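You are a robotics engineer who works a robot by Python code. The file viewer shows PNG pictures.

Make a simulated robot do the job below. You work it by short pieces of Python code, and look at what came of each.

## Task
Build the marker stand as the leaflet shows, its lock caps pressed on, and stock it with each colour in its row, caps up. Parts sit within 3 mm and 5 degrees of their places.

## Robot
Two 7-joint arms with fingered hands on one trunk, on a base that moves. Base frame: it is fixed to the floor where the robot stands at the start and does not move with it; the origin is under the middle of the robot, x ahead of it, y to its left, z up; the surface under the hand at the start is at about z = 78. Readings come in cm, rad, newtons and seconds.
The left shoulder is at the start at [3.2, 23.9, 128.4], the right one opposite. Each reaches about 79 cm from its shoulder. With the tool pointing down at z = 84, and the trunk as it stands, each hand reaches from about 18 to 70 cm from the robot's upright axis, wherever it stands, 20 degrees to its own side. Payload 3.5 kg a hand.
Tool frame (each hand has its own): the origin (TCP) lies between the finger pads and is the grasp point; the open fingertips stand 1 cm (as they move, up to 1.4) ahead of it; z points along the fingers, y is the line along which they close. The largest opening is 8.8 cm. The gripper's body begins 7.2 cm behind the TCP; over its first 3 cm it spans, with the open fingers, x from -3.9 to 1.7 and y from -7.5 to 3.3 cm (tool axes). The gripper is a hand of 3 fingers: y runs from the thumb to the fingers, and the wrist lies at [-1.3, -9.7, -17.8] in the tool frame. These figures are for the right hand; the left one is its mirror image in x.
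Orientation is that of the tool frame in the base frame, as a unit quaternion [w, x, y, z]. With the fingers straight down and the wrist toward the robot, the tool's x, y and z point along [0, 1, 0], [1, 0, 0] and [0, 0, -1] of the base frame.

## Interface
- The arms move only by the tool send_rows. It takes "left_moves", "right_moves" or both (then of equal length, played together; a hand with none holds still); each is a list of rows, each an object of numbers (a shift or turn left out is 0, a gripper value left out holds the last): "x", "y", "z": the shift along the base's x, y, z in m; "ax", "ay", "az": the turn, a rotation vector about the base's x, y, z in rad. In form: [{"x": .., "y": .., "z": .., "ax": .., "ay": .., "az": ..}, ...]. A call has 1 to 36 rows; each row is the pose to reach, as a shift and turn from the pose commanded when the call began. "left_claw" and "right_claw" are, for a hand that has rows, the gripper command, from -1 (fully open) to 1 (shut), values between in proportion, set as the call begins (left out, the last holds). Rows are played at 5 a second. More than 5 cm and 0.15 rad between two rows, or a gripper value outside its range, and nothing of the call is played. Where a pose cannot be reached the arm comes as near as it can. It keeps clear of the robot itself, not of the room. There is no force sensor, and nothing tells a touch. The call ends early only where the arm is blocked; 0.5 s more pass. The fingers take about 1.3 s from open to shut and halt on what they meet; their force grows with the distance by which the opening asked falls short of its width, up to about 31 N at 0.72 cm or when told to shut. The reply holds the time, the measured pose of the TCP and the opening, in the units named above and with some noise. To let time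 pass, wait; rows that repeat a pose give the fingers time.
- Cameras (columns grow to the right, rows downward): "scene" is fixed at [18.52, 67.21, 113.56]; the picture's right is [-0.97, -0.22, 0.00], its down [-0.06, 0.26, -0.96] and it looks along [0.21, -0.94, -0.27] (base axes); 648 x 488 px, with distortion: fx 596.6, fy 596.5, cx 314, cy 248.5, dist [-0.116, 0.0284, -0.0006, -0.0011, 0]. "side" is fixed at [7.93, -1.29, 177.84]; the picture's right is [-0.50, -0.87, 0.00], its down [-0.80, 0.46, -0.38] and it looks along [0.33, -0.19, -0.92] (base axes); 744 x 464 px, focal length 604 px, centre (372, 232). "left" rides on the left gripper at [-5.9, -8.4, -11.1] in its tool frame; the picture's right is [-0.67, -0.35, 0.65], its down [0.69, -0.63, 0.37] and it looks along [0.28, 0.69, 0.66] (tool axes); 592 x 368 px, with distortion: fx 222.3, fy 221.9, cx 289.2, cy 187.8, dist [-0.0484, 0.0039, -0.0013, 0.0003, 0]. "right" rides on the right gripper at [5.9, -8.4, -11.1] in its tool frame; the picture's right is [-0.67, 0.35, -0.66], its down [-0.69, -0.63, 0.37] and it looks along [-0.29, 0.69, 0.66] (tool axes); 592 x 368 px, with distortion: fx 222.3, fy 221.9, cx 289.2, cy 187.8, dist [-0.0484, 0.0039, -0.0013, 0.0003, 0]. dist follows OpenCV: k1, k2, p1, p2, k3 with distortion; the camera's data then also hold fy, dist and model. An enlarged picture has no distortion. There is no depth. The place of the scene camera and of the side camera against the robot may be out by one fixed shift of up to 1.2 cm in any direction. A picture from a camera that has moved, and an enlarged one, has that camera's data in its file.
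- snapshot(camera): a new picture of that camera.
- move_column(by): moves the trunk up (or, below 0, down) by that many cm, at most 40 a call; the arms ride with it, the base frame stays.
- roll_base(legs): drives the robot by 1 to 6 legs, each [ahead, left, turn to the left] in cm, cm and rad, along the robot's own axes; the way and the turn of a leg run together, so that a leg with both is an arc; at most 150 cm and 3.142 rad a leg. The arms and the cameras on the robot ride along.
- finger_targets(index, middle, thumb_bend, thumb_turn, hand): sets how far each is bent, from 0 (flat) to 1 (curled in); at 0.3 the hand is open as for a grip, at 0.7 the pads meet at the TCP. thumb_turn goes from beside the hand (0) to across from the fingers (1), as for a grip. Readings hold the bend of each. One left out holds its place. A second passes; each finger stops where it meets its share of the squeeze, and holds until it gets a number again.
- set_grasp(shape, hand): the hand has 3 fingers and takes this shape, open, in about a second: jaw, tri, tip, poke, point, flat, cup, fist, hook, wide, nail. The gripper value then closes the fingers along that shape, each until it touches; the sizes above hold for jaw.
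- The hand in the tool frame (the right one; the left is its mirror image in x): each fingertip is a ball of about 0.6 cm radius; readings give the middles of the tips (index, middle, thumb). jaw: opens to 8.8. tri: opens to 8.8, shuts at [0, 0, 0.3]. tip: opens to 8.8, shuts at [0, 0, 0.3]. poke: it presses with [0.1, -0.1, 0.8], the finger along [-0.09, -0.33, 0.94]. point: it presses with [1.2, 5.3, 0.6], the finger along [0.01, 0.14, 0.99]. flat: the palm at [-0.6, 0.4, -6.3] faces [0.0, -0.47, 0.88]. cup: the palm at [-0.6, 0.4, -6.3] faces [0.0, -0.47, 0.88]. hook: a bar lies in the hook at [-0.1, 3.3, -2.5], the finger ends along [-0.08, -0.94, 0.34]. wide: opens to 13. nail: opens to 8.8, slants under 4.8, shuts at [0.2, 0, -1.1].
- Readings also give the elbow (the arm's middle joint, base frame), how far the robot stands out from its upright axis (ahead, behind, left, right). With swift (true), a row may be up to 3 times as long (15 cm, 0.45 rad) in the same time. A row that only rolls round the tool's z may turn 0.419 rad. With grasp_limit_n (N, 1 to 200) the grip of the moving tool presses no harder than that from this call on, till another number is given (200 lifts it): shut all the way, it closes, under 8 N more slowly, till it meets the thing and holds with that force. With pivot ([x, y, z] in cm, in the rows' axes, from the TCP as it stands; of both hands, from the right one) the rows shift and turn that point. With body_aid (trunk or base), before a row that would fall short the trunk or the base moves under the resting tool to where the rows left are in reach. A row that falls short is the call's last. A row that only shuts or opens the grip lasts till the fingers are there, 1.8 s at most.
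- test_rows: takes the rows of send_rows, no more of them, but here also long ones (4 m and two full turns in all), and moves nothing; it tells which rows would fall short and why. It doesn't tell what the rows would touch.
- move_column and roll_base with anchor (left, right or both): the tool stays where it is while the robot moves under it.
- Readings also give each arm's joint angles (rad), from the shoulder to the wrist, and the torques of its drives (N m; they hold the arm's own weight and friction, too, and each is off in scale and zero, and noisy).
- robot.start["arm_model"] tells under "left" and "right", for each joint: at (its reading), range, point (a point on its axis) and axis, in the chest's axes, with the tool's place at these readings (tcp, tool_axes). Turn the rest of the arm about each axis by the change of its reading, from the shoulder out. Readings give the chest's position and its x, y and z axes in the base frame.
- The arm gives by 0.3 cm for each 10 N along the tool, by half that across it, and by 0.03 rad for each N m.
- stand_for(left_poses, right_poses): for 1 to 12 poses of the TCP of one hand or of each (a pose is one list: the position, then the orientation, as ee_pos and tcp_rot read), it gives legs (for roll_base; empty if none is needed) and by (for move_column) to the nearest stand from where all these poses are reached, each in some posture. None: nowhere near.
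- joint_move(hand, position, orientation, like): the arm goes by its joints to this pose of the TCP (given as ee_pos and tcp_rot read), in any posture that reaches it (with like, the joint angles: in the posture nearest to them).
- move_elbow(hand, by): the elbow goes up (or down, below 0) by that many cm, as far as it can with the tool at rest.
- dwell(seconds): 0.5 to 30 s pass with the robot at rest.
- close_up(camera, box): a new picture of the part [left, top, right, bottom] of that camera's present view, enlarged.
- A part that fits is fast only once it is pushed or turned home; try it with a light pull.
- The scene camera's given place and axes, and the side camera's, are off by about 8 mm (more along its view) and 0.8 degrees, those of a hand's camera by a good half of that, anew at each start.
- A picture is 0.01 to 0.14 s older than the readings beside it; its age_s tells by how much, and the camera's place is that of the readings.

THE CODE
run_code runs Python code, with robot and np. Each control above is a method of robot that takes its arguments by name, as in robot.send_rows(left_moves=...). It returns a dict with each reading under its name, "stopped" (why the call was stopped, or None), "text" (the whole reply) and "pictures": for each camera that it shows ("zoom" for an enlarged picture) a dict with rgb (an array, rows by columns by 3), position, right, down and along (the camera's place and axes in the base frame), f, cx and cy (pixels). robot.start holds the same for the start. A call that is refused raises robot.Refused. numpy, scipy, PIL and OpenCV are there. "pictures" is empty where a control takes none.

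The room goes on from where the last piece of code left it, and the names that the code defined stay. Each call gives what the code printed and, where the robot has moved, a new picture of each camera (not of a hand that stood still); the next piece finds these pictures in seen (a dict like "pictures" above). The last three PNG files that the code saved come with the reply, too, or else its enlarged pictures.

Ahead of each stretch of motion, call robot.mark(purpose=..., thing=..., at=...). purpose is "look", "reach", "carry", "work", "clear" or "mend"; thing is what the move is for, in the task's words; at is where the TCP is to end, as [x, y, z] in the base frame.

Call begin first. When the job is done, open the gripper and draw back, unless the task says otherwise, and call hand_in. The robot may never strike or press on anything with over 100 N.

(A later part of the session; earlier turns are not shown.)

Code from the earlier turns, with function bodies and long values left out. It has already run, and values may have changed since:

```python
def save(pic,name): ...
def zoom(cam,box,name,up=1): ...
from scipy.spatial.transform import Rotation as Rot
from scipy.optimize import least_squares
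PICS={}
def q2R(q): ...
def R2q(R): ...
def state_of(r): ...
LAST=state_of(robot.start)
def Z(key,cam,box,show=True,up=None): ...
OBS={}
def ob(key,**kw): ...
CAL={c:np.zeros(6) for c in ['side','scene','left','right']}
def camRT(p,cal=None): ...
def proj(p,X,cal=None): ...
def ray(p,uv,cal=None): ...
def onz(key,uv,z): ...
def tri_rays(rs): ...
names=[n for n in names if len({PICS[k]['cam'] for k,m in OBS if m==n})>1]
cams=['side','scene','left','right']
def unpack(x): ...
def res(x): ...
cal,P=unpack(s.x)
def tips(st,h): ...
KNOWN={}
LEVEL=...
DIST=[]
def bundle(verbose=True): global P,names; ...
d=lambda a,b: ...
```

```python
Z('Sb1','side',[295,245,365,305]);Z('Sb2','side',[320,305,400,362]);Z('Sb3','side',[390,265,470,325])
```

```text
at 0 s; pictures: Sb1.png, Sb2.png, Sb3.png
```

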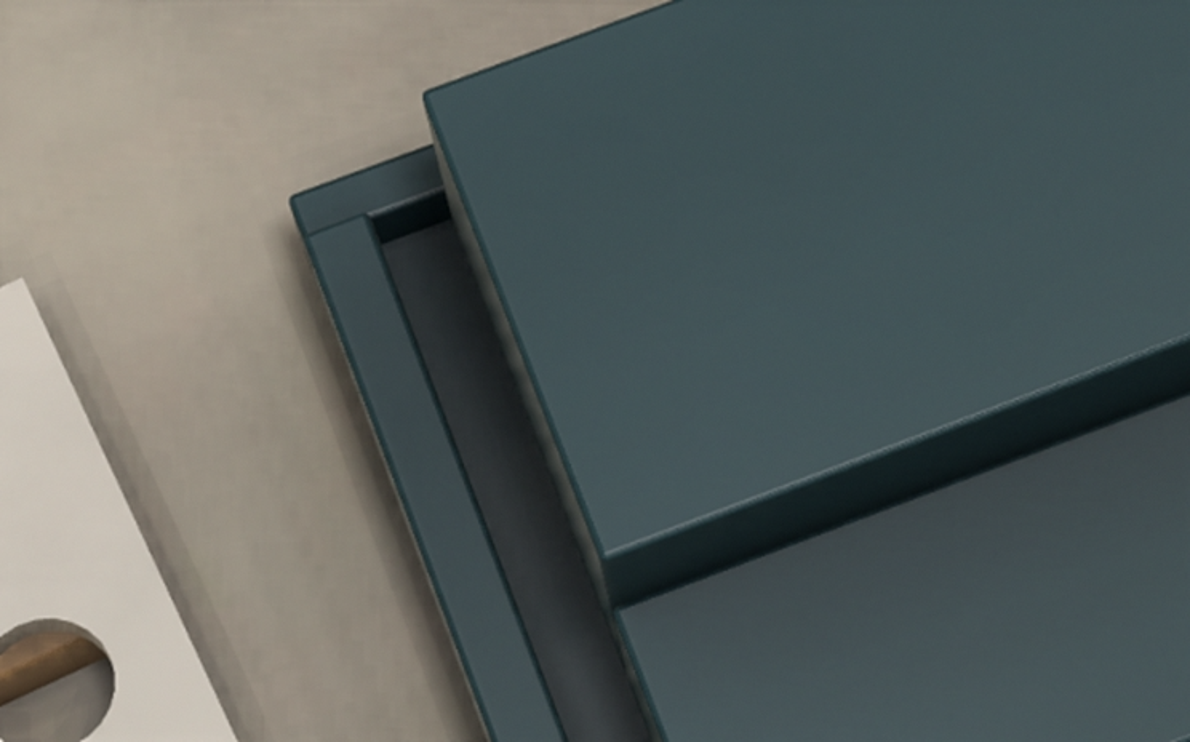

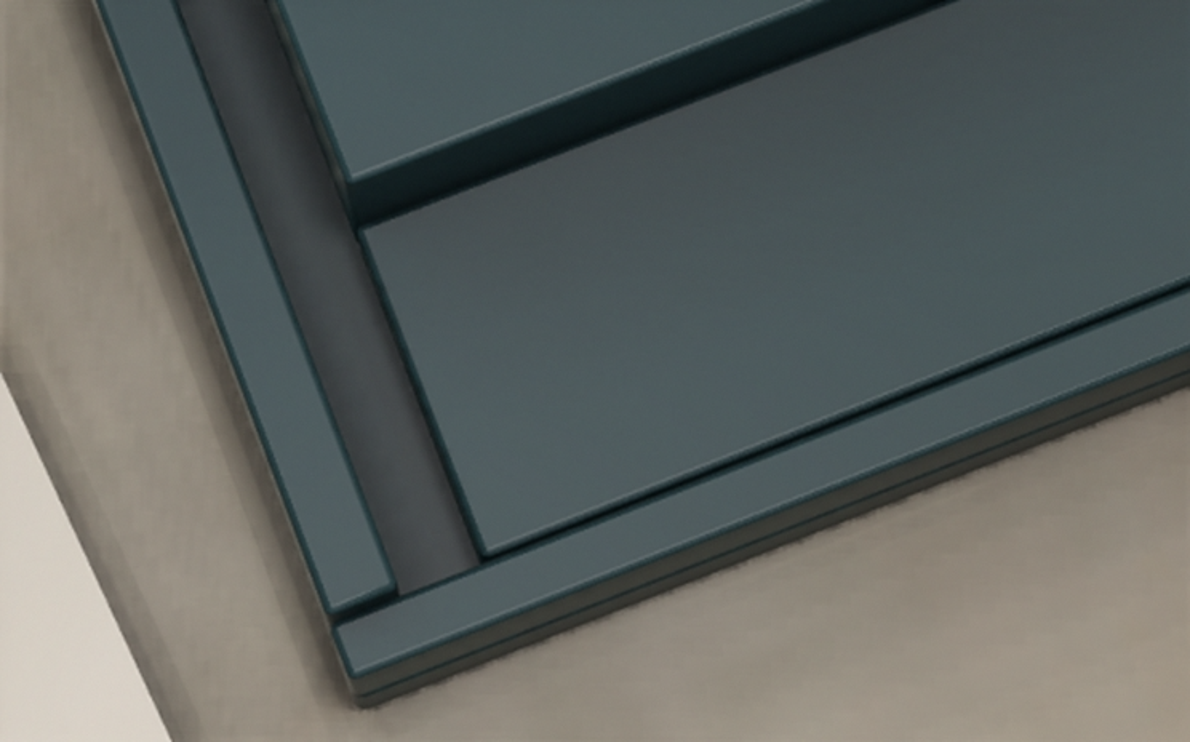

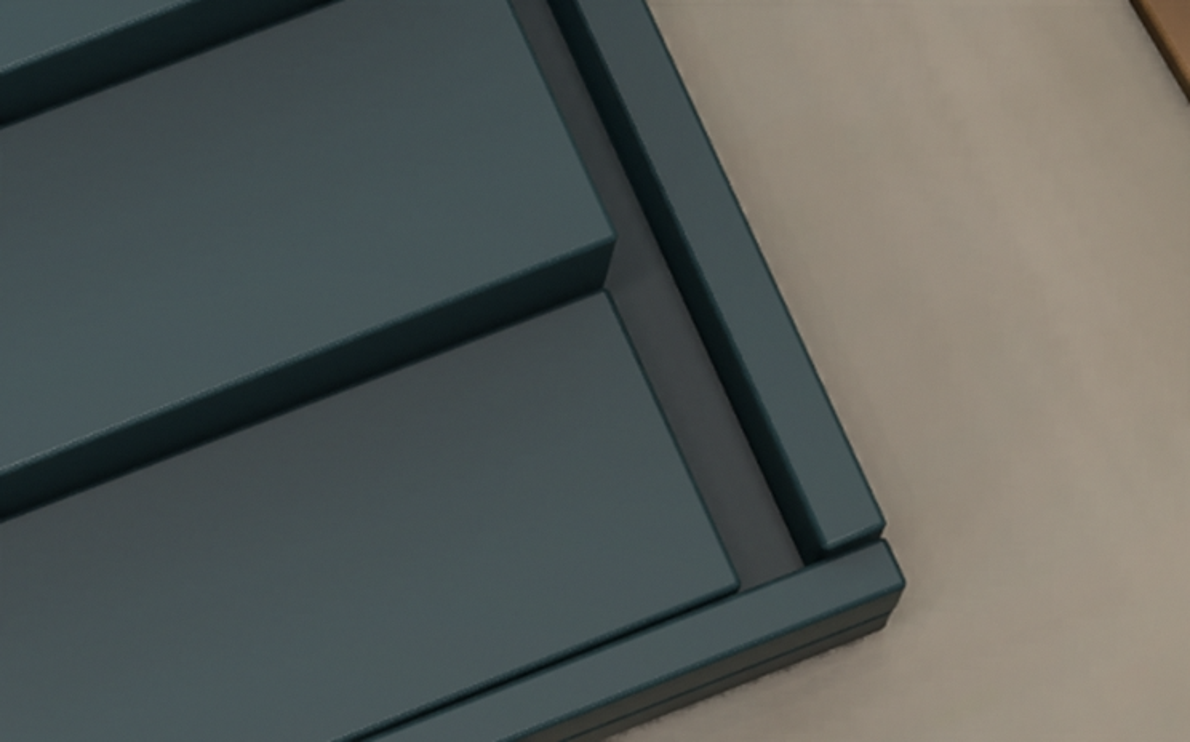

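```python
Z('Rb1','right',[70,215,140,275]);Z('Cb1','scene',[320,275,410,350]);Z('Lb1','left',[480,200,560,270])
```

```text
at 0 s; pictures: Rb1.png, Cb1.png, Lb1.png
```

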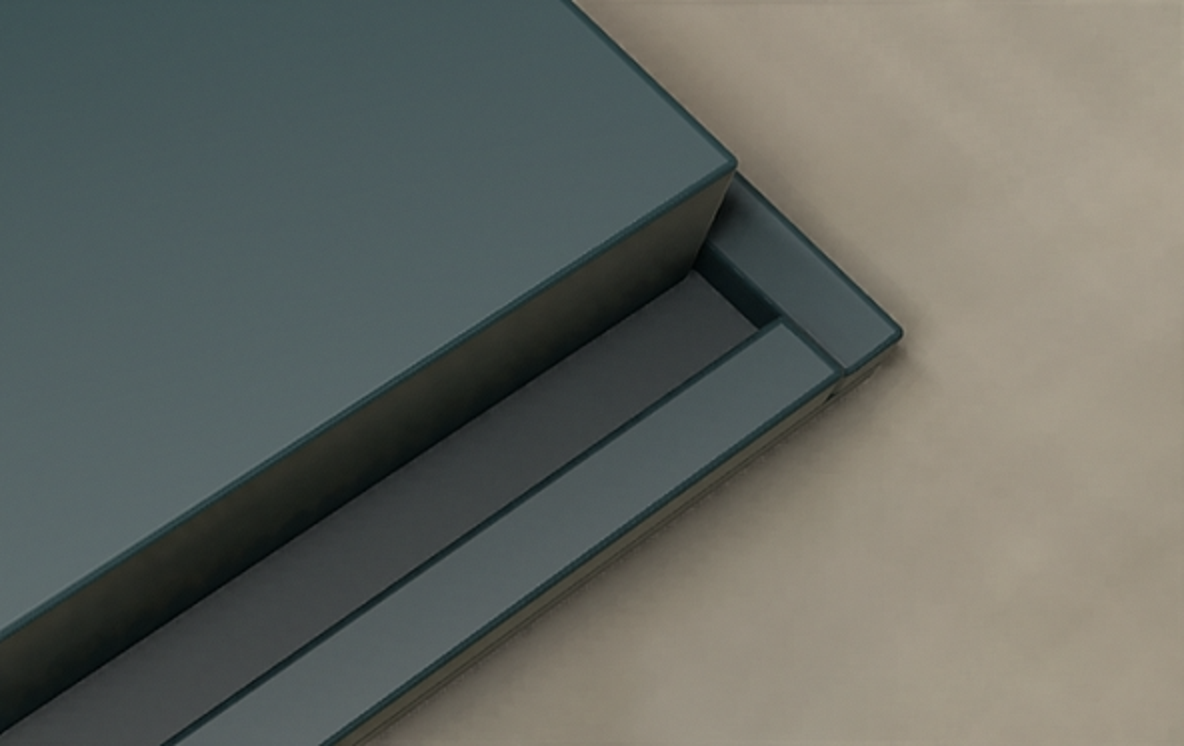

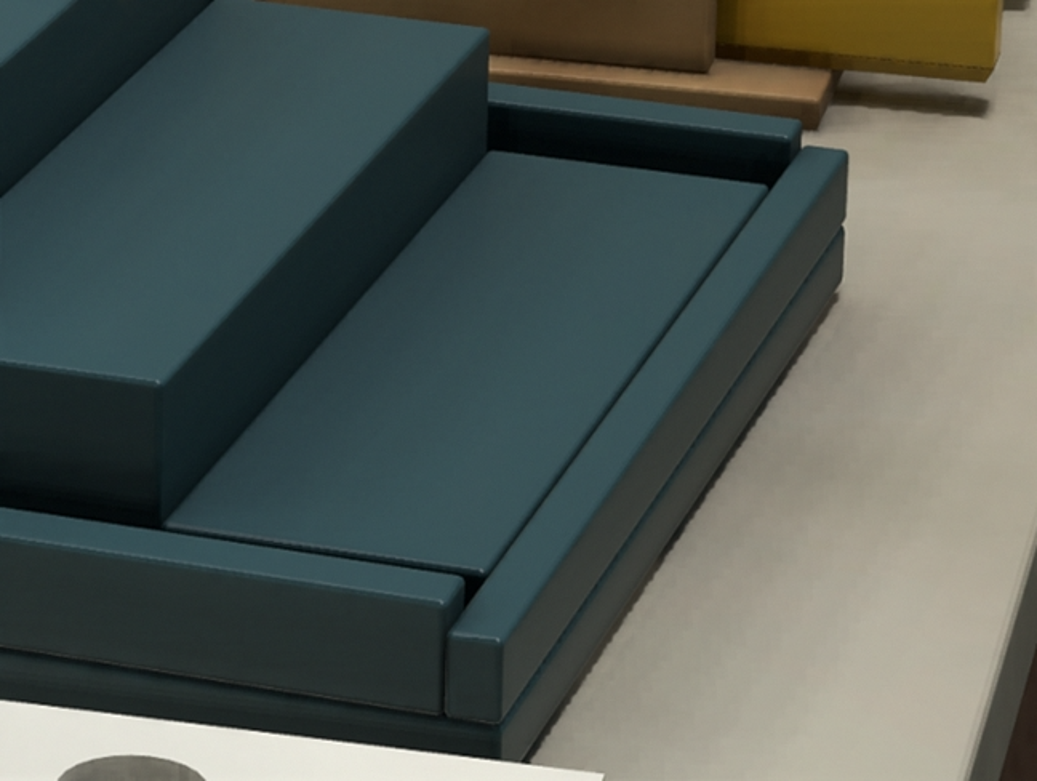

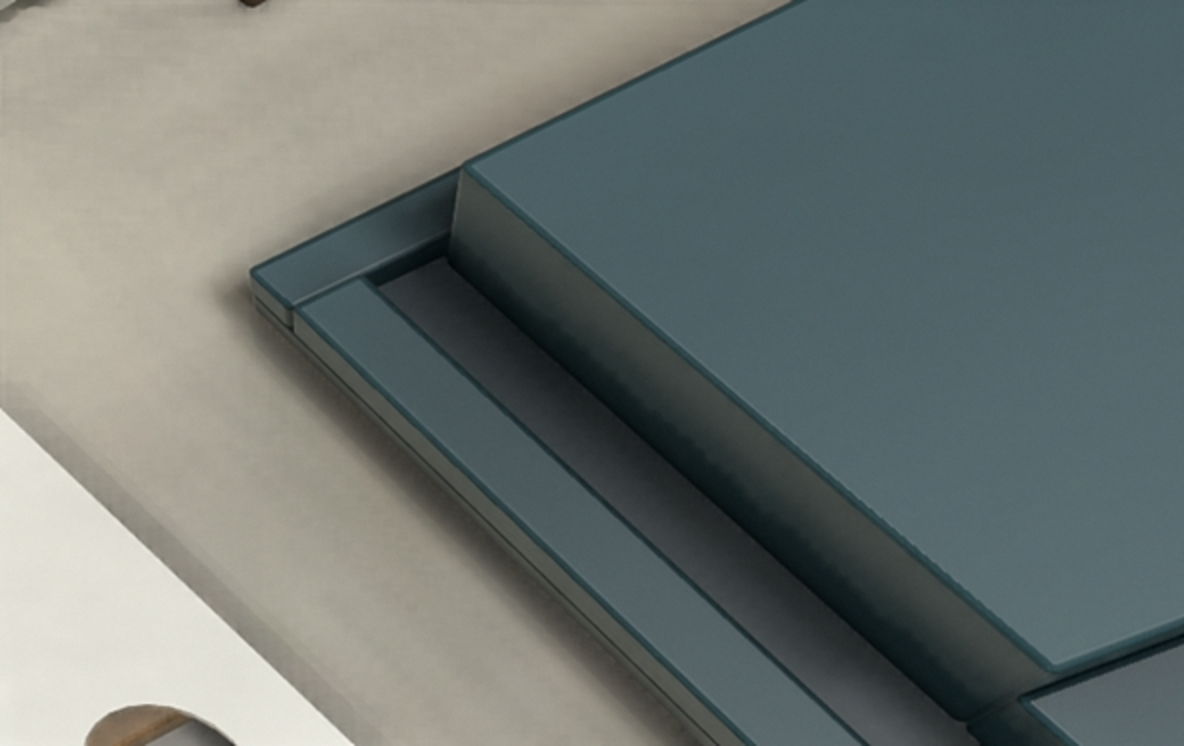

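```python
for k in list(OBS):
    if k[1] in('tBL','tBR','tFL','mFL','mFR','rBL','rBR') and k[0] in('Sb','R0b','L0a') and not (k[0]=='Sb' and k[1] in('tBR','rBR')): OBS.pop(k)
ob('Sb1',tBL=(423,93),rBL=(289,197),liB=(367,215),tFL=(605,555))
ob('Sb2',rFL=(353,675),liF=(393,587),loF=(331,611),wFL=(484,555),mFL=(351,181),riFL=(334,627))
ob('Sb3',rFR=(905,584),roF=(885,524),riF=(826,548),wFR=(739,587),mFR=(614,237),riFR=(884,539))
ob('Cb1',mFL=(161,384),mFR=(489,29),wFL=(484,573),wFR=(769,186),rFL=(502,640),rFR=(848,152),loF=(444,603),liF=(465,577),riF=(793,136),roF=(802,119),riFL=(449,636),riFR=(806,148))
ob('Rb1',tBR=(738,163),rBR=(904,334))
ob('Lb1',tBL=(464,164),rBL=(250,270),liB=(364,277),tFL=(1052,674))
bundle(False)
def Rz(a): return Rot.from_euler('z',a).as_matrix()
def fitbase():
    global BY,BO
    a=[]
    for p_,q_ in[('tBR','tBL'),('mFR','mFL'),('wFR','wFL'),('rFR','rFL'),('rBR','rBL')]:
        d=P[q_]-P[p_]; a.append(np.arctan2(d[1],d[0])-np.pi/2)
    for p_,q_ in[('rFL','rBL'),('rFR','rBR'),('wFL','tBL'),('wFR','tBR'),('liF','liB')]:
        d=P[q_]-P[p_]; a.append(np.arctan2(d[1],d[0]))
    print(np.degrees(a)); BY=np.mean(a)
    BO=np.mean([P[n] for n in('tBL','tBR','wFL','wFR','rFL','rFR','rBL','rBR')],0); BO[2]=0
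    print(np.degrees(BY),BO)
fitbase()
toB=lambda X:(np.asarray(X)-BO)@Rz(BY)
frB=lambda X:np.asarray(X)@Rz(BY).T+BO
for n in ['tBL','tBR','tFL','tFR','mFL','mFR','wFL','wFR','rFL','rFR','rBL','rBR','liB','liF','loF','riF','roF','riFL','riFR']: print(n,toB(P[n]))
def onplane(key,uv,p0,n):
    p=PICS[key]; t,d=ray(p,np.array(uv)/p['up']); return t+d*((np.asarray(p0)-t)@n)/(d@n)
print('plate top',toB(onplane('Cb1',(502,724),P['rFL'],Rz(BY)[:,1])), 'bottom',toB(onplane('Cb1',(841,288),P['rFR'],Rz(BY)[:,0])))
print('right groove back',toB(onz('Rb1',(781,318),80.15)),toB(onz('Rb1',(840,373),80.15)))
Z('Cp1','scene',[320,182,390,240]);Z('Cp2','scene',[360,225,430,290]);Z('Sp1','side',[455,160,535,225])
```

```text
side [-0.808 -0.128  0.116] [ 0.216 -0.215 -0.197]
scene [-0.154  0.937  0.277] [ 0.089  0.508 -0.213]
left [ 0.38   0.121 -0.534] [-0.126 -0.075  0.241]
right [-0.418  0.437 -0.451] [ 0.614 -0.215  0.202]
[-7.864 -7.937 -8.062 -7.936 -7.799 -7.782 -8.084 -7.894 -8.144 -8.04 ]
-7.954190929545451 [ 35.138 -16.833   0.   ]
tBL [ 8.035  8.033 84.166]
tBR [ 8.06  -8.036 84.135]
tFL [ 1.072  8.    84.138]
tFR [ 1.047 -7.92  84.156]
mFL [-3.499  7.989 82.082]
mFR [-3.494 -7.97  82.153]
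wFL [-8.051  8.017 80.066]
wFR [-8.081 -7.983 80.127]
rFL [-8.864 10.056 80.086]
rFR [ -8.858 -10.078  80.097]
rBL [ 8.853 10.109 80.103]
rBR [  8.907 -10.118  79.907]
liB [ 8.059  9.201 80.485]
liF [-8.114  9.225 80.51 ]
loF [-8.088 10.045 80.47 ]
riF [-8.122 -9.194 80.563]
roF [ -8.099 -10.067  80.557]
riFL [-8.189 10.069 80.034]
riFR [ -8.182 -10.079  80.077]
plate top [-8.905 10.056 78.915] bottom [ -8.858 -10.051  77.811]
right groove back [ 8.146 -9.182 80.15 ] [  8.155 -10.069  80.15 ]
at 0 s; pictures: Cp1.png, Cp2.png, Sp1.png
```

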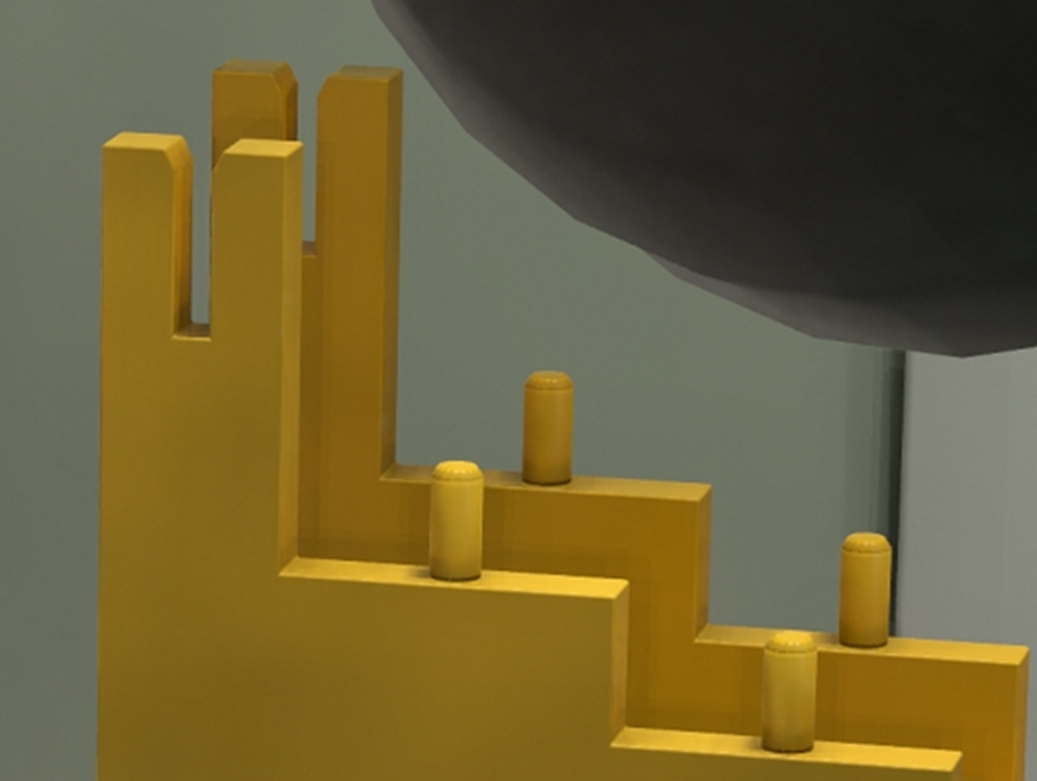

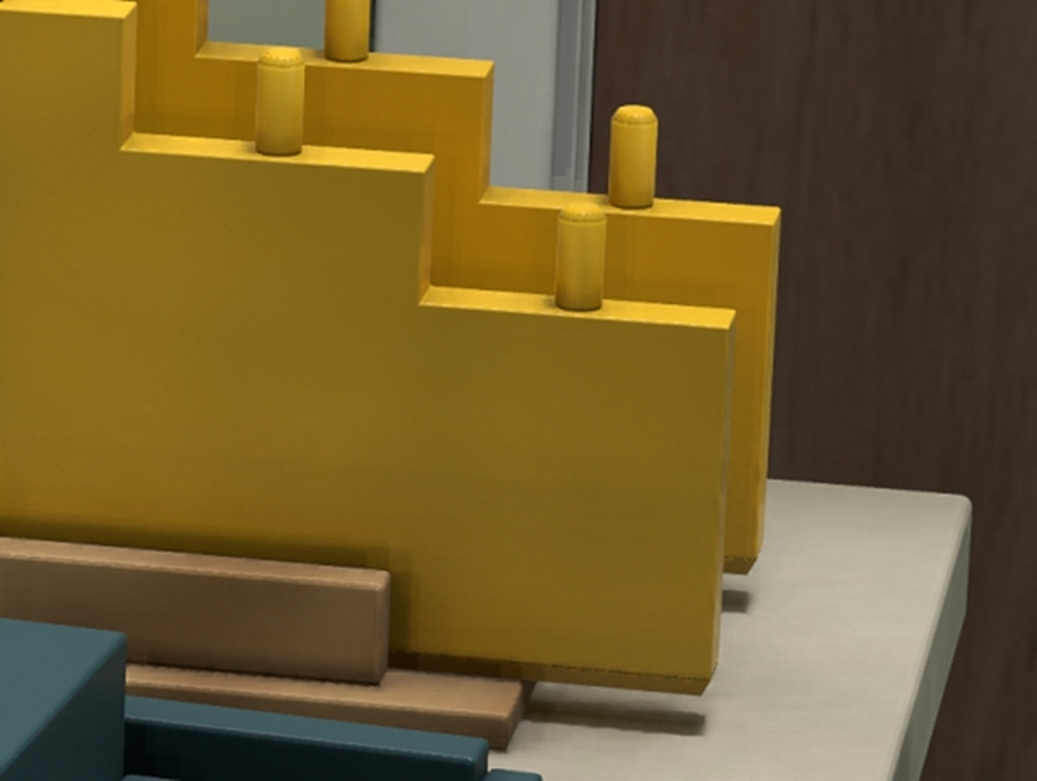

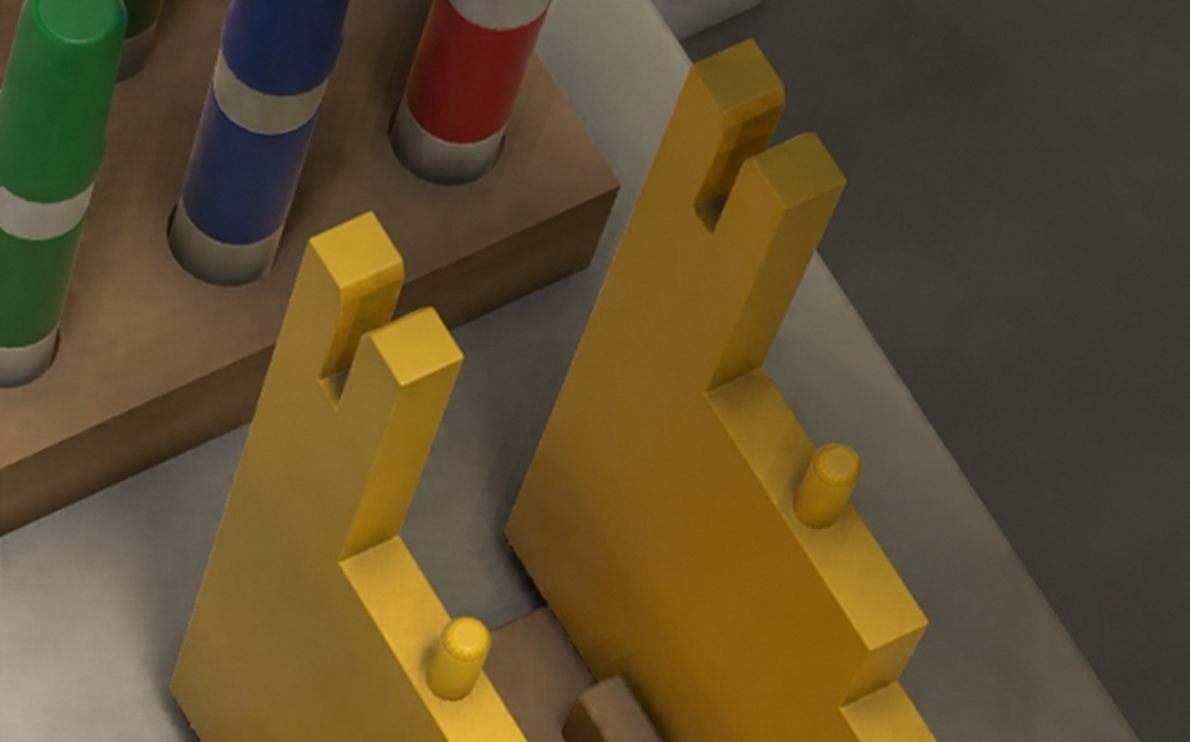

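```python
ob('Cp1',q1TBl=(103,147),q1TBr=(122,131),q1TFl=(287,154),q1TFr=(302,142),q1Arl=(279,574),q1Arr=(298,557),q1Afl=(613,597),q1Afr=(628,580),q1Sb=(172,337),q1Sf=(210,339),
  q2TBl=(213,70),q2TBr=(232,60),q2TFl=(388,81),q2TFr=(403,70),q2Arl=(379,480),q2Arr=(397,464),q2Afl=(699,499),q2Afr=(712,485))
ob('Cp2',q1Bfl=(424,171),q1Bfr=(434,155),q1Cfl=(727,328),q1Cfr=(735,311),q2Cfl=(773,224),q2Cfr=(780,208),q2Bfl=(483,77),q2Bfr=(494,62))
ob('Sp1',q1TBl=(309,239),q1TBr=(372,211),q1TFl=(402,386),q1TFr=(464,357),q1Arl=(340,563),q1Arr=(399,535),q1Sb=(318,380),q1Sf=(337,406),
  q2TBl=(692,66),q2TBr=(751,39),q2TFl=(786,209),q2TFr=(846,181),q2Arl=(706,393),q2Arr=(763,367),q2Afl=(869,651),q2Afr=(928,622))
ob('Sp',q1Cfl=(624,663),q1Cfr=(648,651),q1Bfl=(566,530),q1Bfr=(590,518),q1Afl=(508,395),q1Afr=(532,384),q2Cfl=(777,586),q2Cfr=(800,575),q2Bfl=(720,456),q2Bfr=(744,445))
ob('R0b',q1TBl=(602,403),q1TBr=(628,427),q1TFl=(524,500),q1TFr=(558,524),q2TBl=(766,537),q2TBr=(795,558),q2TFl=(714,640),q2TFr=(741,660))
bundle(False)
for q in('q1','q2'):
    a=(P[q+'TBl']+P[q+'TBr'])/2; b=(P[q+'Cfl']+P[q+'Cfr'])/2
    yaw=np.arctan2(*(a-b)[[1,0]]); o=(a+b)/2; o[2]=0
    print(q,np.degrees(yaw),o)
    for n in P:
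        if n.startswith(q) or n.startswith('p'+q[1]): print('  ',n,(P[n]-o)@Rz(yaw))
    if q=='q1':
        nrm=Rz(yaw)[:,1]
        for k,uv in[('Cp2',(712,680)),('Cp2',(702,695)),('Sp1',(170,689)),('Cp2',(387,572)),('Cp1',(431,520)),('Cp1',(482,520))]:
            print(k,uv,(onplane(k,uv,o+0.5*nrm,nrm)-o)@Rz(yaw))
Z('Cg1','scene',[198,260,248,335]);Z('Cc1','scene',[105,360,195,400]);Z('Cs1','scene',[165,365,265,425])
```

```text
side [-0.684 -0.249  0.126] [ 0.143 -0.289 -0.204]
scene [-0.143  0.937  0.269] [ 0.089  0.503 -0.225]
left [ 0.386  0.111 -0.548] [-0.155 -0.099  0.256]
right [-0.503  0.419 -0.46 ] [ 0.614 -0.144  0.204]
q1 -3.2487095739542378 [ 31.222 -35.505   0.   ]
   p1a [ 3.264  0.091 89.671]
   p1b [-1.249  0.087 87.652]
   p1c [-5.796  0.063 85.635]
   q1Afl [ 1.041  0.483 88.127]
   q1Afr [ 1.021 -0.433 88.153]
   q1Arl [ 5.576  0.477 88.122]
   q1Arr [ 5.562 -0.494 88.143]
   q1Bfl [-3.539  0.503 86.122]
   q1Bfr [-3.539 -0.439 86.133]
   q1Cfl [-8.076  0.473 84.084]
   q1Cfr [-8.082 -0.473 84.088]
   q1Sb [ 7.095  0.497 91.261]
   q1Sf [ 6.605  0.461 91.261]
   q1TBl [ 8.09   0.48  93.765]
   q1TBr [ 8.068 -0.48  93.816]
   q1TFl [ 5.573  0.491 93.81 ]
   q1TFr [ 5.596 -0.496 93.797]
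Cp2 (712, 680) [-8.131  0.5   78.656]
Cp2 (702, 695) [-7.995  0.5   78.408]
Sp1 (170, 689) [ 8.028  0.5   78.687]
Cp2 (387, 572) [-3.222  0.5   79.885]
Cp1 (431, 520) [ 3.524  0.5   89.008]
Cp1 (482, 520) [ 2.834  0.5   89.054]
q2 -3.1640994096318047 [ 30.877 -41.562   0.   ]
   p2a [ 3.304  0.123 89.688]
   p2b [-1.242  0.08  87.66 ]
   p2c [-5.804  0.112 85.679]
   q2Afl [ 1.03   0.498 88.153]
   q2Afr [ 1.039 -0.499 88.141]
   q2Arl [ 5.596  0.435 88.107]
   q2Arr [ 5.562 -0.505 88.145]
   q2Bfl [-3.51   0.487 86.107]
   q2Bfr [-3.544 -0.446 86.131]
   q2Cfl [-8.07   0.455 84.093]
   q2Cfr [-8.079 -0.455 84.117]
   q2TBl [ 8.08   0.485 93.813]
   q2TBr [ 8.069 -0.485 93.804]
   q2TFl [ 5.595  0.461 93.786]
   q2TFr [ 5.599 -0.502 93.785]
at 0 s; pictures: Cg1.png, Cc1.png, Cs1.png
```

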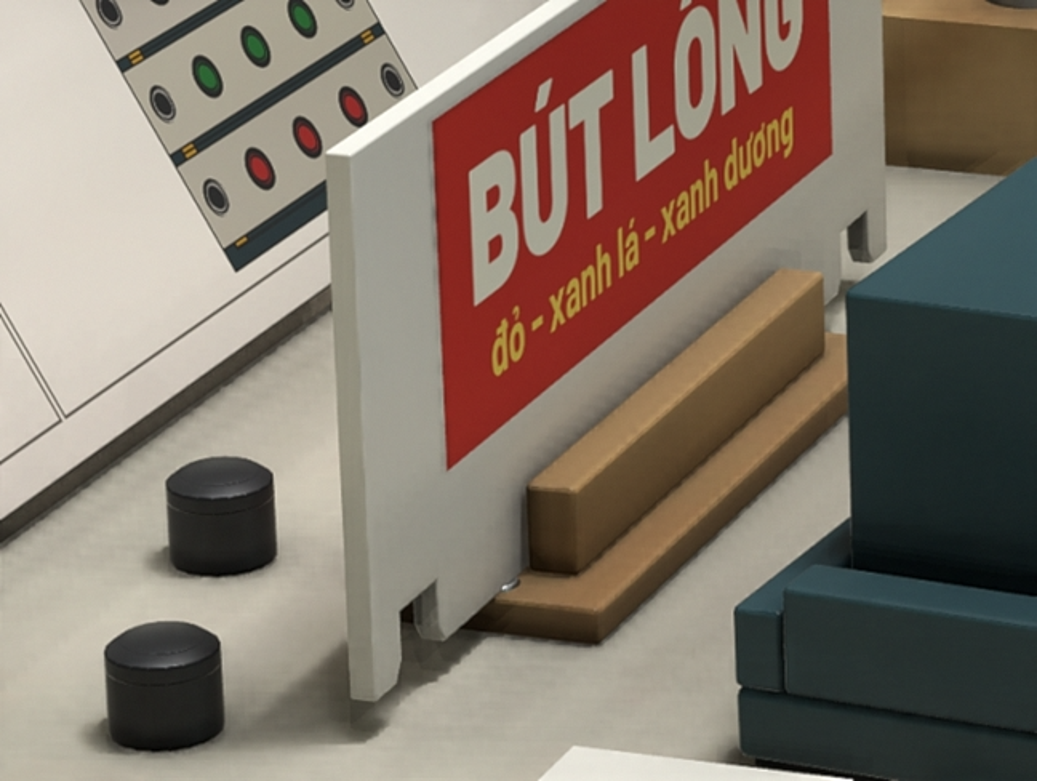

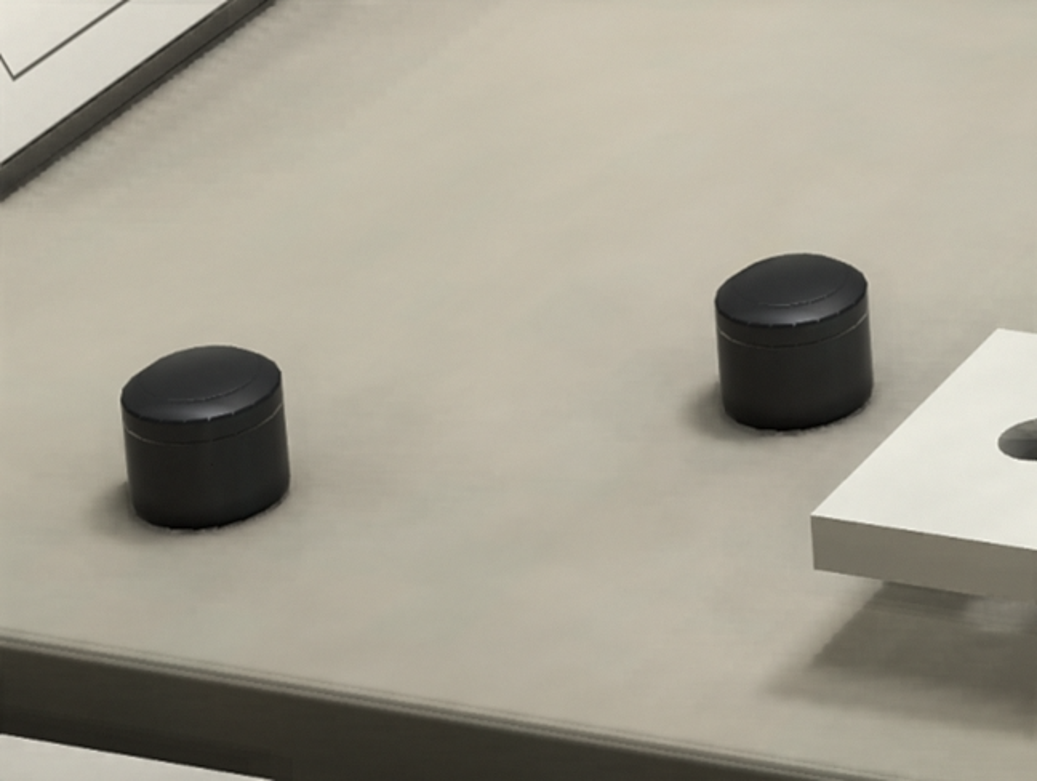

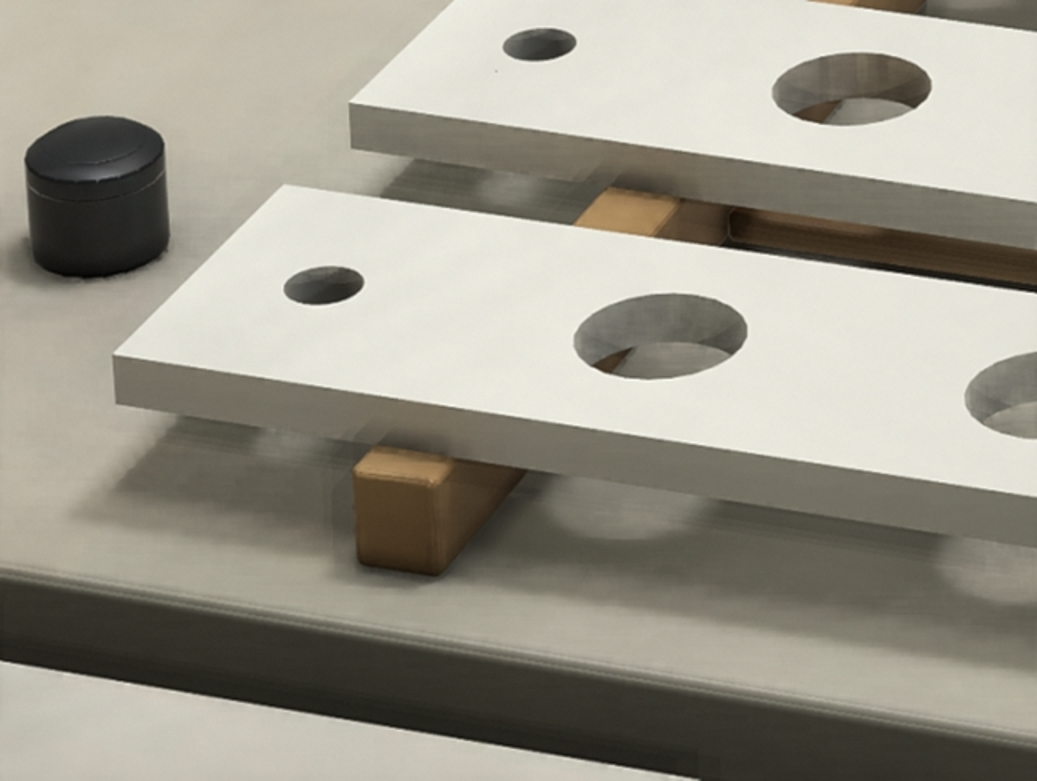

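```python
from scipy.spatial.transform import Slerp
R0=np.array([[0,1,0],[1,0,0],[0,0,-1.]]).T
def TR(yaw,ly=0,lx=0):
    "tool orientation: yaw (deg) of tool y from base x; ly, lx turns (deg) about tool y, x"
    return Rz(np.radians(yaw))@R0@Rot.from_euler('y',np.radians(ly)).as_matrix()@Rot.from_euler('x',np.radians(lx)).as_matrix()
CMD={h:[np.array(LAST[h+'_ee_pos'],float),R0.copy()] for h in('left','right')}
def meas(h,st=None):
    st=LAST if st is None else st
    return np.array(st[h+'_ee_pos'],float),q2R(st[h+'_tcp_rot'])
def plan(start,wps,acc=1.2,wmax=0.135):
    "wps: (pos,R or None,vmax cm/row,blend radius). returns list of (pos,R)"
    pts=[np.array(start[0],float)];Rs=[start[1]];vs=[];bl=[0]
    for w in wps:
        pts.append(np.array(w[0],float));Rs.append(Rs[-1] if w[1] is None else w[1]);vs.append(w[2] if len(w)>2 else 3.5);bl.append(w[3] if len(w)>3 else 2.0)
    n=len(wps);L=[np.linalg.norm(pts[i+1]-pts[i]) for i in range(n)]
    D=[];Q=[];V=[];N=120
    def lin(i,s): return pts[i]+(pts[i+1]-pts[i])*s
    rad=[0]+[min(bl[i],0.5*L[i-1] if i>1 else 0.9*L[i-1],0.5*L[i] if i<n-1 else 0.9*L[i]) for i in range(1,n)]+[0]
    for i in range(n):
        rv=Rot.from_matrix(Rs[i+1]@Rs[i].T).as_rotvec()
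        for s in np.linspace(0,1,N,endpoint=False):
            p=lin(i,s);d=s*L[i]
            if rad[i]>1e-6 and d<rad[i]:
                t=0.5+0.5*d/rad[i];a=lin(i-1,1-rad[i]/L[i-1]);c=lin(i,rad[i]/L[i]);p=(1-t)**2*a+2*t*(1-t)*pts[i]+t*t*c
            elif rad[i+1]>1e-6 and L[i]-d<rad[i+1]:
                t=0.5-0.5*(L[i]-d)/rad[i+1];a=lin(i,1-rad[i+1]/L[i]);c=lin(i+1,rad[i+1]/L[i+1]);p=(1-t)**2*a+2*t*(1-t)*pts[i+1]+t*t*c
            D.append(p);Q.append(Rot.from_rotvec(rv*s).as_matrix()@Rs[i]);V.append(vs[i])
    D.append(pts[-1]);Q.append(Rs[-1]);V.append(vs[-1]);D=np.array(D);Q=Rot.from_matrix(np.array(Q));V=np.array(V,float)
    ds=np.linalg.norm(np.diff(D,axis=0),axis=1);da=(Q[1:]*Q[:-1].inv()).magnitude()
    dl=np.maximum(np.maximum(ds,da*V[:-1]/wmax),1e-7)
    v=V.copy();v[0]=min(v[0],0.3);v[-1]=min(v[-1],0.15)
    for i in range(len(dl)): v[i+1]=min(v[i+1],np.sqrt(v[i]**2+2*acc*dl[i]))
    for i in range(len(dl)-1,-1,-1): v[i]=min(v[i],np.sqrt(v[i+1]**2+2*acc*dl[i]))
    dt=np.maximum(dl/(0.5*(v[1:]+v[:-1])),da/wmax)
    T=np.concatenate([[0],np.cumsum(dt)]);m=max(1,int(np.ceil(T[-1])));tt=np.arange(1,m+1)*T[-1]/m;tt[-1]=T[-1]
    pp=np.stack([np.interp(tt,T,D[:,k]) for k in range(3)],1);rr=Slerp(T,Q)(tt).as_matrix()
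    return list(zip(pp,rr))
def torows(c,poses):
    out=[]
    for p,R in poses:
        d=(np.asarray(p)-c[0])/100;rv=Rot.from_matrix(R@c[1].T).as_rotvec()
        out.append(dict(x=float(d[0]),y=float(d[1]),z=float(d[2]),ax=float(rv[0]),ay=float(rv[1]),az=float(rv[2])))
    return out
def claw(w): return float(np.clip(1-2*w/8.8,-1,1))
HIST=[]
def report(h):
    p,R=meas(h);e=np.degrees(Rot.from_matrix(R@CMD[h][1].T).as_rotvec())
    print(h,'t',LAST['time'],'pos',p,'err',p-CMD[h][0],'rot err',e,'w',LAST[h+'_grip_width'],'tips',LAST[h+'_fingertips'],'elbow',LAST[h+'_elbow'],'chest',LAST['chest position'])
def upd(r):
    global LAST
    LAST={**LAST,**state_of(r)};HIST.append(LAST)
    if r['stopped']: print('STOPPED',r['stopped'],r['text'][:600])
def send(poses,w=None,lim=None,**kw):
    "poses: {hand:list}, w: {hand:opening}"
    n=max(len(v) for v in poses.values());poses={h:list(v)+[v[-1]]*(n-len(v)) for h,v in poses.items()}
    for i in range(0,n,36):
        a=dict(kw)
        for h,v in poses.items():
            a[h+'_moves']=torows(CMD[h],v[i:i+36])
            if i==0 and w and w.get(h) is not None: a[h+'_claw']=claw(w[h])
        if lim is not None and i==0: a['grasp_limit_n']=lim
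        r=robot.send_rows(**a);upd(r)
        for h,v in poses.items(): CMD[h]=[np.array(v[i:i+36][-1][0]),v[i:i+36][-1][1]]
        if r['stopped']: break
    for h in poses: report(h)
    return r
def go(h,wps,w=None,lim=None,acc=1.2,**kw):
    return send({h:plan(CMD[h],wps,acc)},{h:w},lim,**kw)
def test(h,poses):
    r=robot.test_rows(**{h+'_moves':torows(CMD[h],poses)});print(r['text'][:900]);return r
def panelpose(q):
    a=(P[q+'TBl']+P[q+'TBr'])/2; b=(P[q+'Cfl']+P[q+'Cfr'])/2
    yaw=np.arctan2(*(a-b)[[1,0]]); o=(a+b)/2; o[2]=P[q+'Afl'][2]-9.73; return o,yaw
o1,y1=panelpose('q1');o2,y2=panelpose('q2')
G=np.array([1.9,0,8.1])
Rg=TR(90+np.degrees(y1),-10);print(Rg)
Rp=TR(90+np.degrees(BY),-10)
g1=o1+Rz(y1)@G;g2=o2+Rz(y2)@G;pl=frB([0,8.6,78.9]+G);pr=frB([0,-8.6,78.9]+G)
up=lambda p,z:np.asarray(p)+[0,0,z]
test('right',[(up(g1,8),Rg),(g1,Rg),(up(g1,8),Rg),(up(pl,8),Rp),(pl,Rp),(up(pl,10),Rp),(up(g2,10),Rg),(g2,Rg),(up(g2,5),Rg),(up(pr,5),Rp),(pr,Rp)])
```

```text
[[-0.983  0.057  0.173]
 [ 0.056  0.998 -0.01 ]
 [-0.174  0.    -0.985]]
every row is in reach
right fingertips at the last pose, as now bent (base frame): [[36.0, -20.6, 86.9], [37.4, -20.7, 87.1], [35.1, -30.4, 87.1]]
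at 0 s; pictures: scene, side
```

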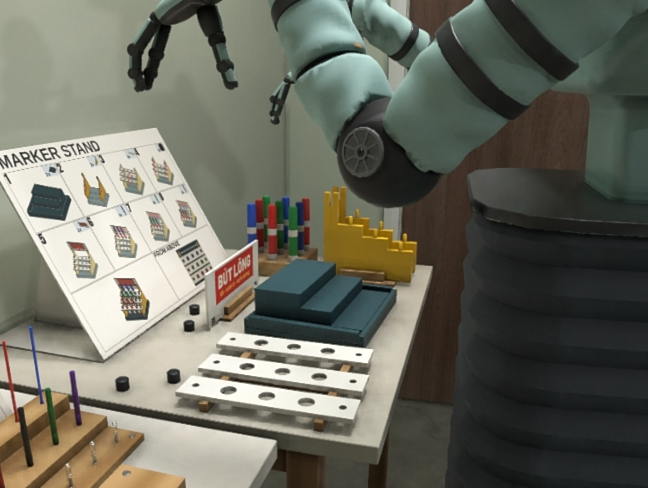

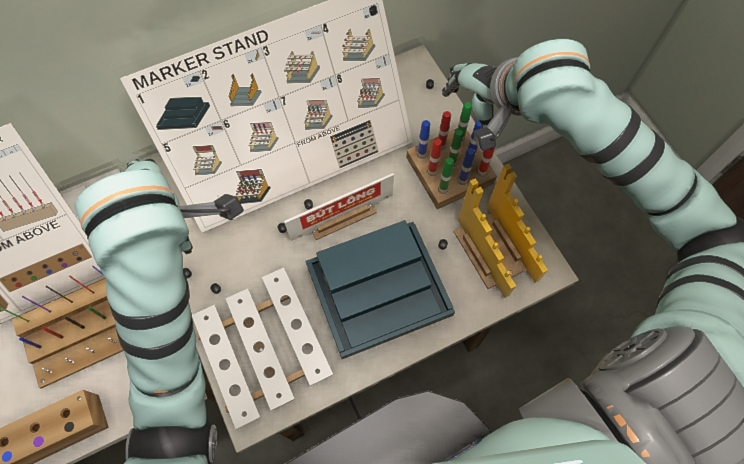

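```python
robot.mark(purpose='reach',thing='first side panel',at=[float(x) for x in g1])
r=go('right',[(up(g1,11.5),Rg,3.0,3),(up(g1,5.0),Rg,2.0)],w=3.4)
print(r['text'])
Z('R1a','right',[150,150,400,368]);Z('C1h','scene',[310,130,430,260]);
```

```text
right t 4.6 pos [ 33.18 -35.7   91.75] err [ 0.061 -0.088  0.253] rot err [-0.062  0.018  0.023] w 3.51 tips [[0.51, 2.31, 0.26], [-0.89, 2.28, 0.3], [0.0, -2.4, 0.27]] elbow [2.09, -44.97, 106.31] chest [-1.91, -0.24, 128.08]
time: 4.6
left_ee_pos: [46.5, 5.24, 112.72]
left_tcp_rot: [-0.001, 0.707, 0.707, 0.0]
left_grip_width: 8.73
left_shape: jaw
left_bend: [0.3, 0.3, 0.3, 0.97]
left_fingertips: [[-0.55, 4.9, 0.24], [0.92, 5.12, 0.35], [0.05, -4.97, 0.07]]
left_joint angles: [0.761, -0.14, -0.227, 1.953, 1.058, -2.833, 1.62]
left_joint torques: [10.4, -1.4, 0.9, 2.88, -0.08, -0.02, -0.14]
left_elbow: [23.27, 16.33, 107.43]
right_ee_pos: [33.18, -35.7, 91.75]
right_tcp_rot: [0.087, 0.028, 0.996, -0.003]
right_grip_width: 3.51
right_shape: jaw
right_bend: [0.55, 0.54, 0.54, 1.0]
right_fingertips: [[0.51, 2.31, 0.26], [-0.89, 2.28, 0.3], [0.0, -2.4, 0.27]]
right_joint angles: [-0.068, 0.759, 0.131, 1.843, 1.972, -1.824, -0.883]
right_joint torques: [4.62, 8.7, 5.42, 3.73, 0.26, 0.25, -0.02]
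right_elbow: [2.09, -44.97, 106.31]
right joints allow a turn about the tool's z of: [1.92, -3.142]
trunk travel left (down, up): [-35.4, 10.0]
robot x, y, heading: [-0.02, 0.0, -0.0]
stands out: [52.9, 23.0, 31.0, 52.5]
chest position: [-1.91, -0.24, 128.08]
chest axes: [[0.9996, 0.0, -0.0294], [0.0, 1.0, 0.0015], [0.0294, -0.0015, 0.9996]]
at 5 s; pictures: scene, right, side, R1a.png, C1h.png
```

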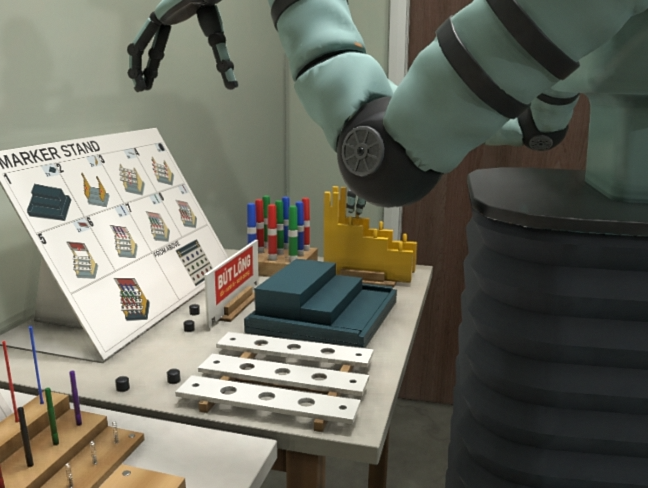

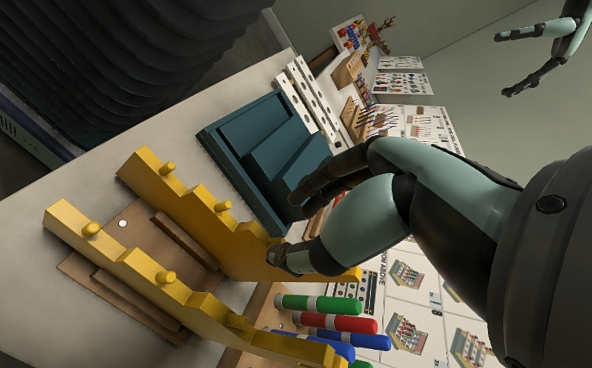

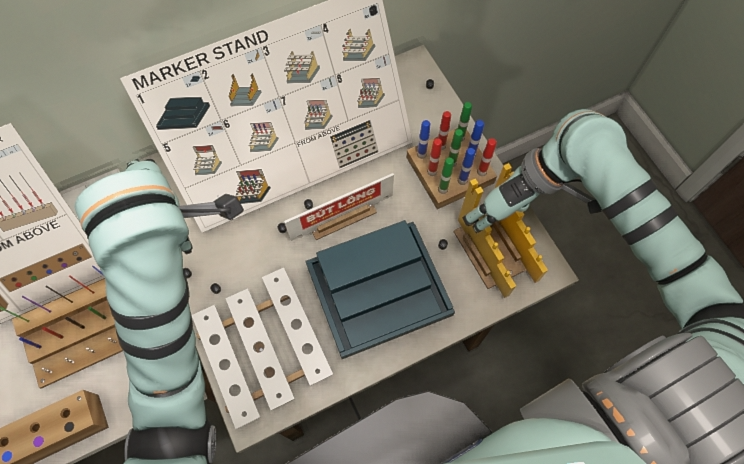

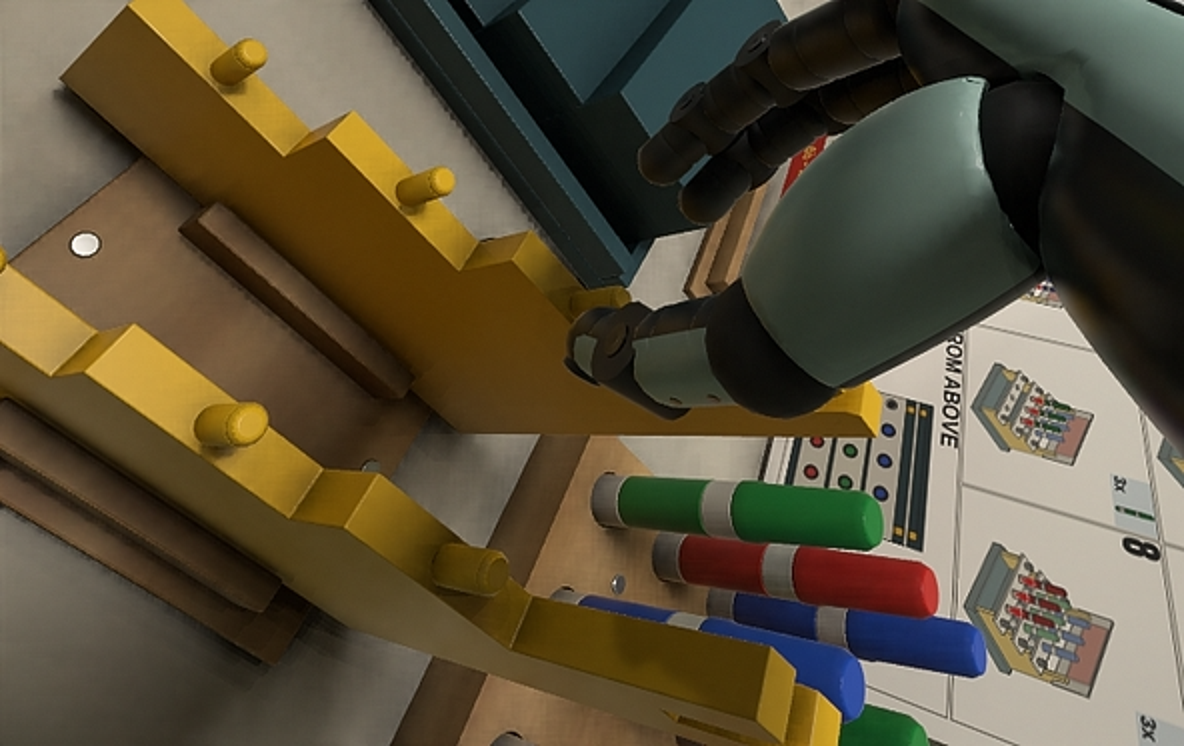

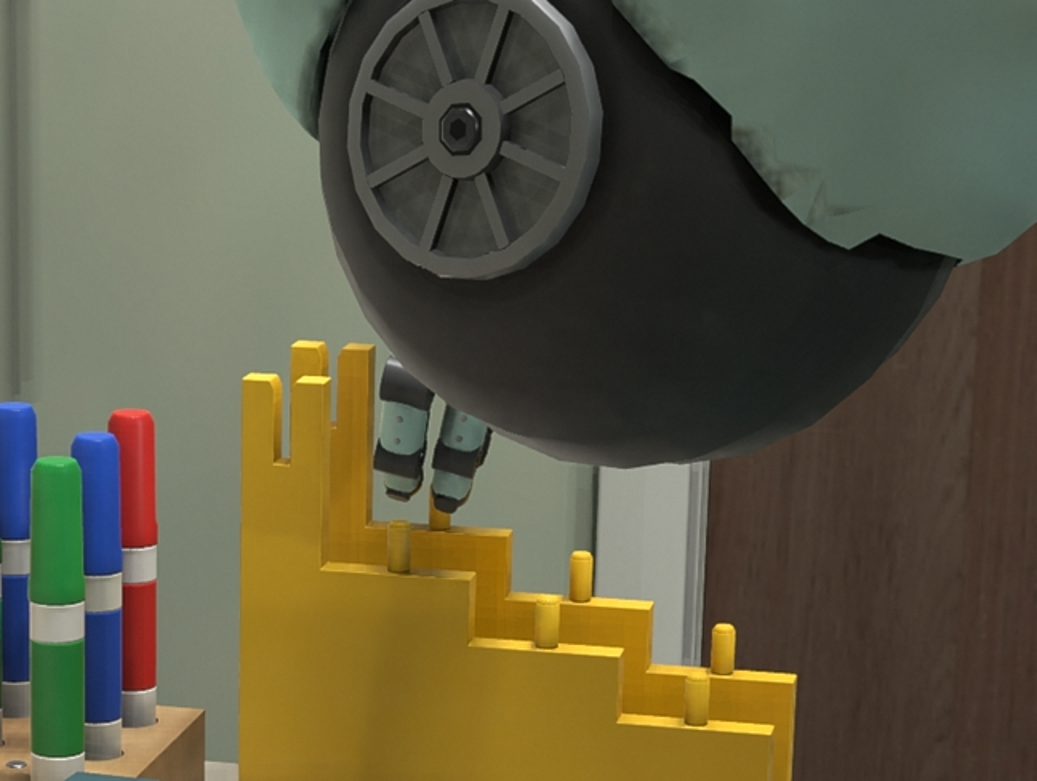

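```python
Z('R1b','right',[180,45,340,200]);Z('R1c','right',[30,130,230,300]);Z('S1h','side',[445,175,535,250]);
print(proj(PICS['S1h'],tips(LAST,'right'))*1.6,proj(PICS['R1a'],tips(LAST,'right'))*2,proj(PICS['C1h'],tips(LAST,'right'))*1.6)
for n in['q1Bfl','q1Bfr','q1Afl','q2Afl','q2TFl','mk7','mk4']: print(n,proj(PICS['R1a'],P[n])*2)
```

```text
[[486.951 506.092]
 [446.442 427.87 ]
 [729.246 357.151]] [[664.088 157.93 ]
 [701.39  198.748]
 [600.268 338.275]] [[444.412 481.721]
 [398.197 471.783]
 [459.354 447.558]]
q1Bfl [349.084 100.017]
q1Bfr [322.803 124.946]
q1Afl [524.806 221.065]
q2Afl [371.814 457.106]
q2TFl [755.733 629.554]
mk7 [865.185 513.296]
mk4 [921.588 581.139]
at 5 s; pictures: R1b.png, R1c.png, S1h.png
```

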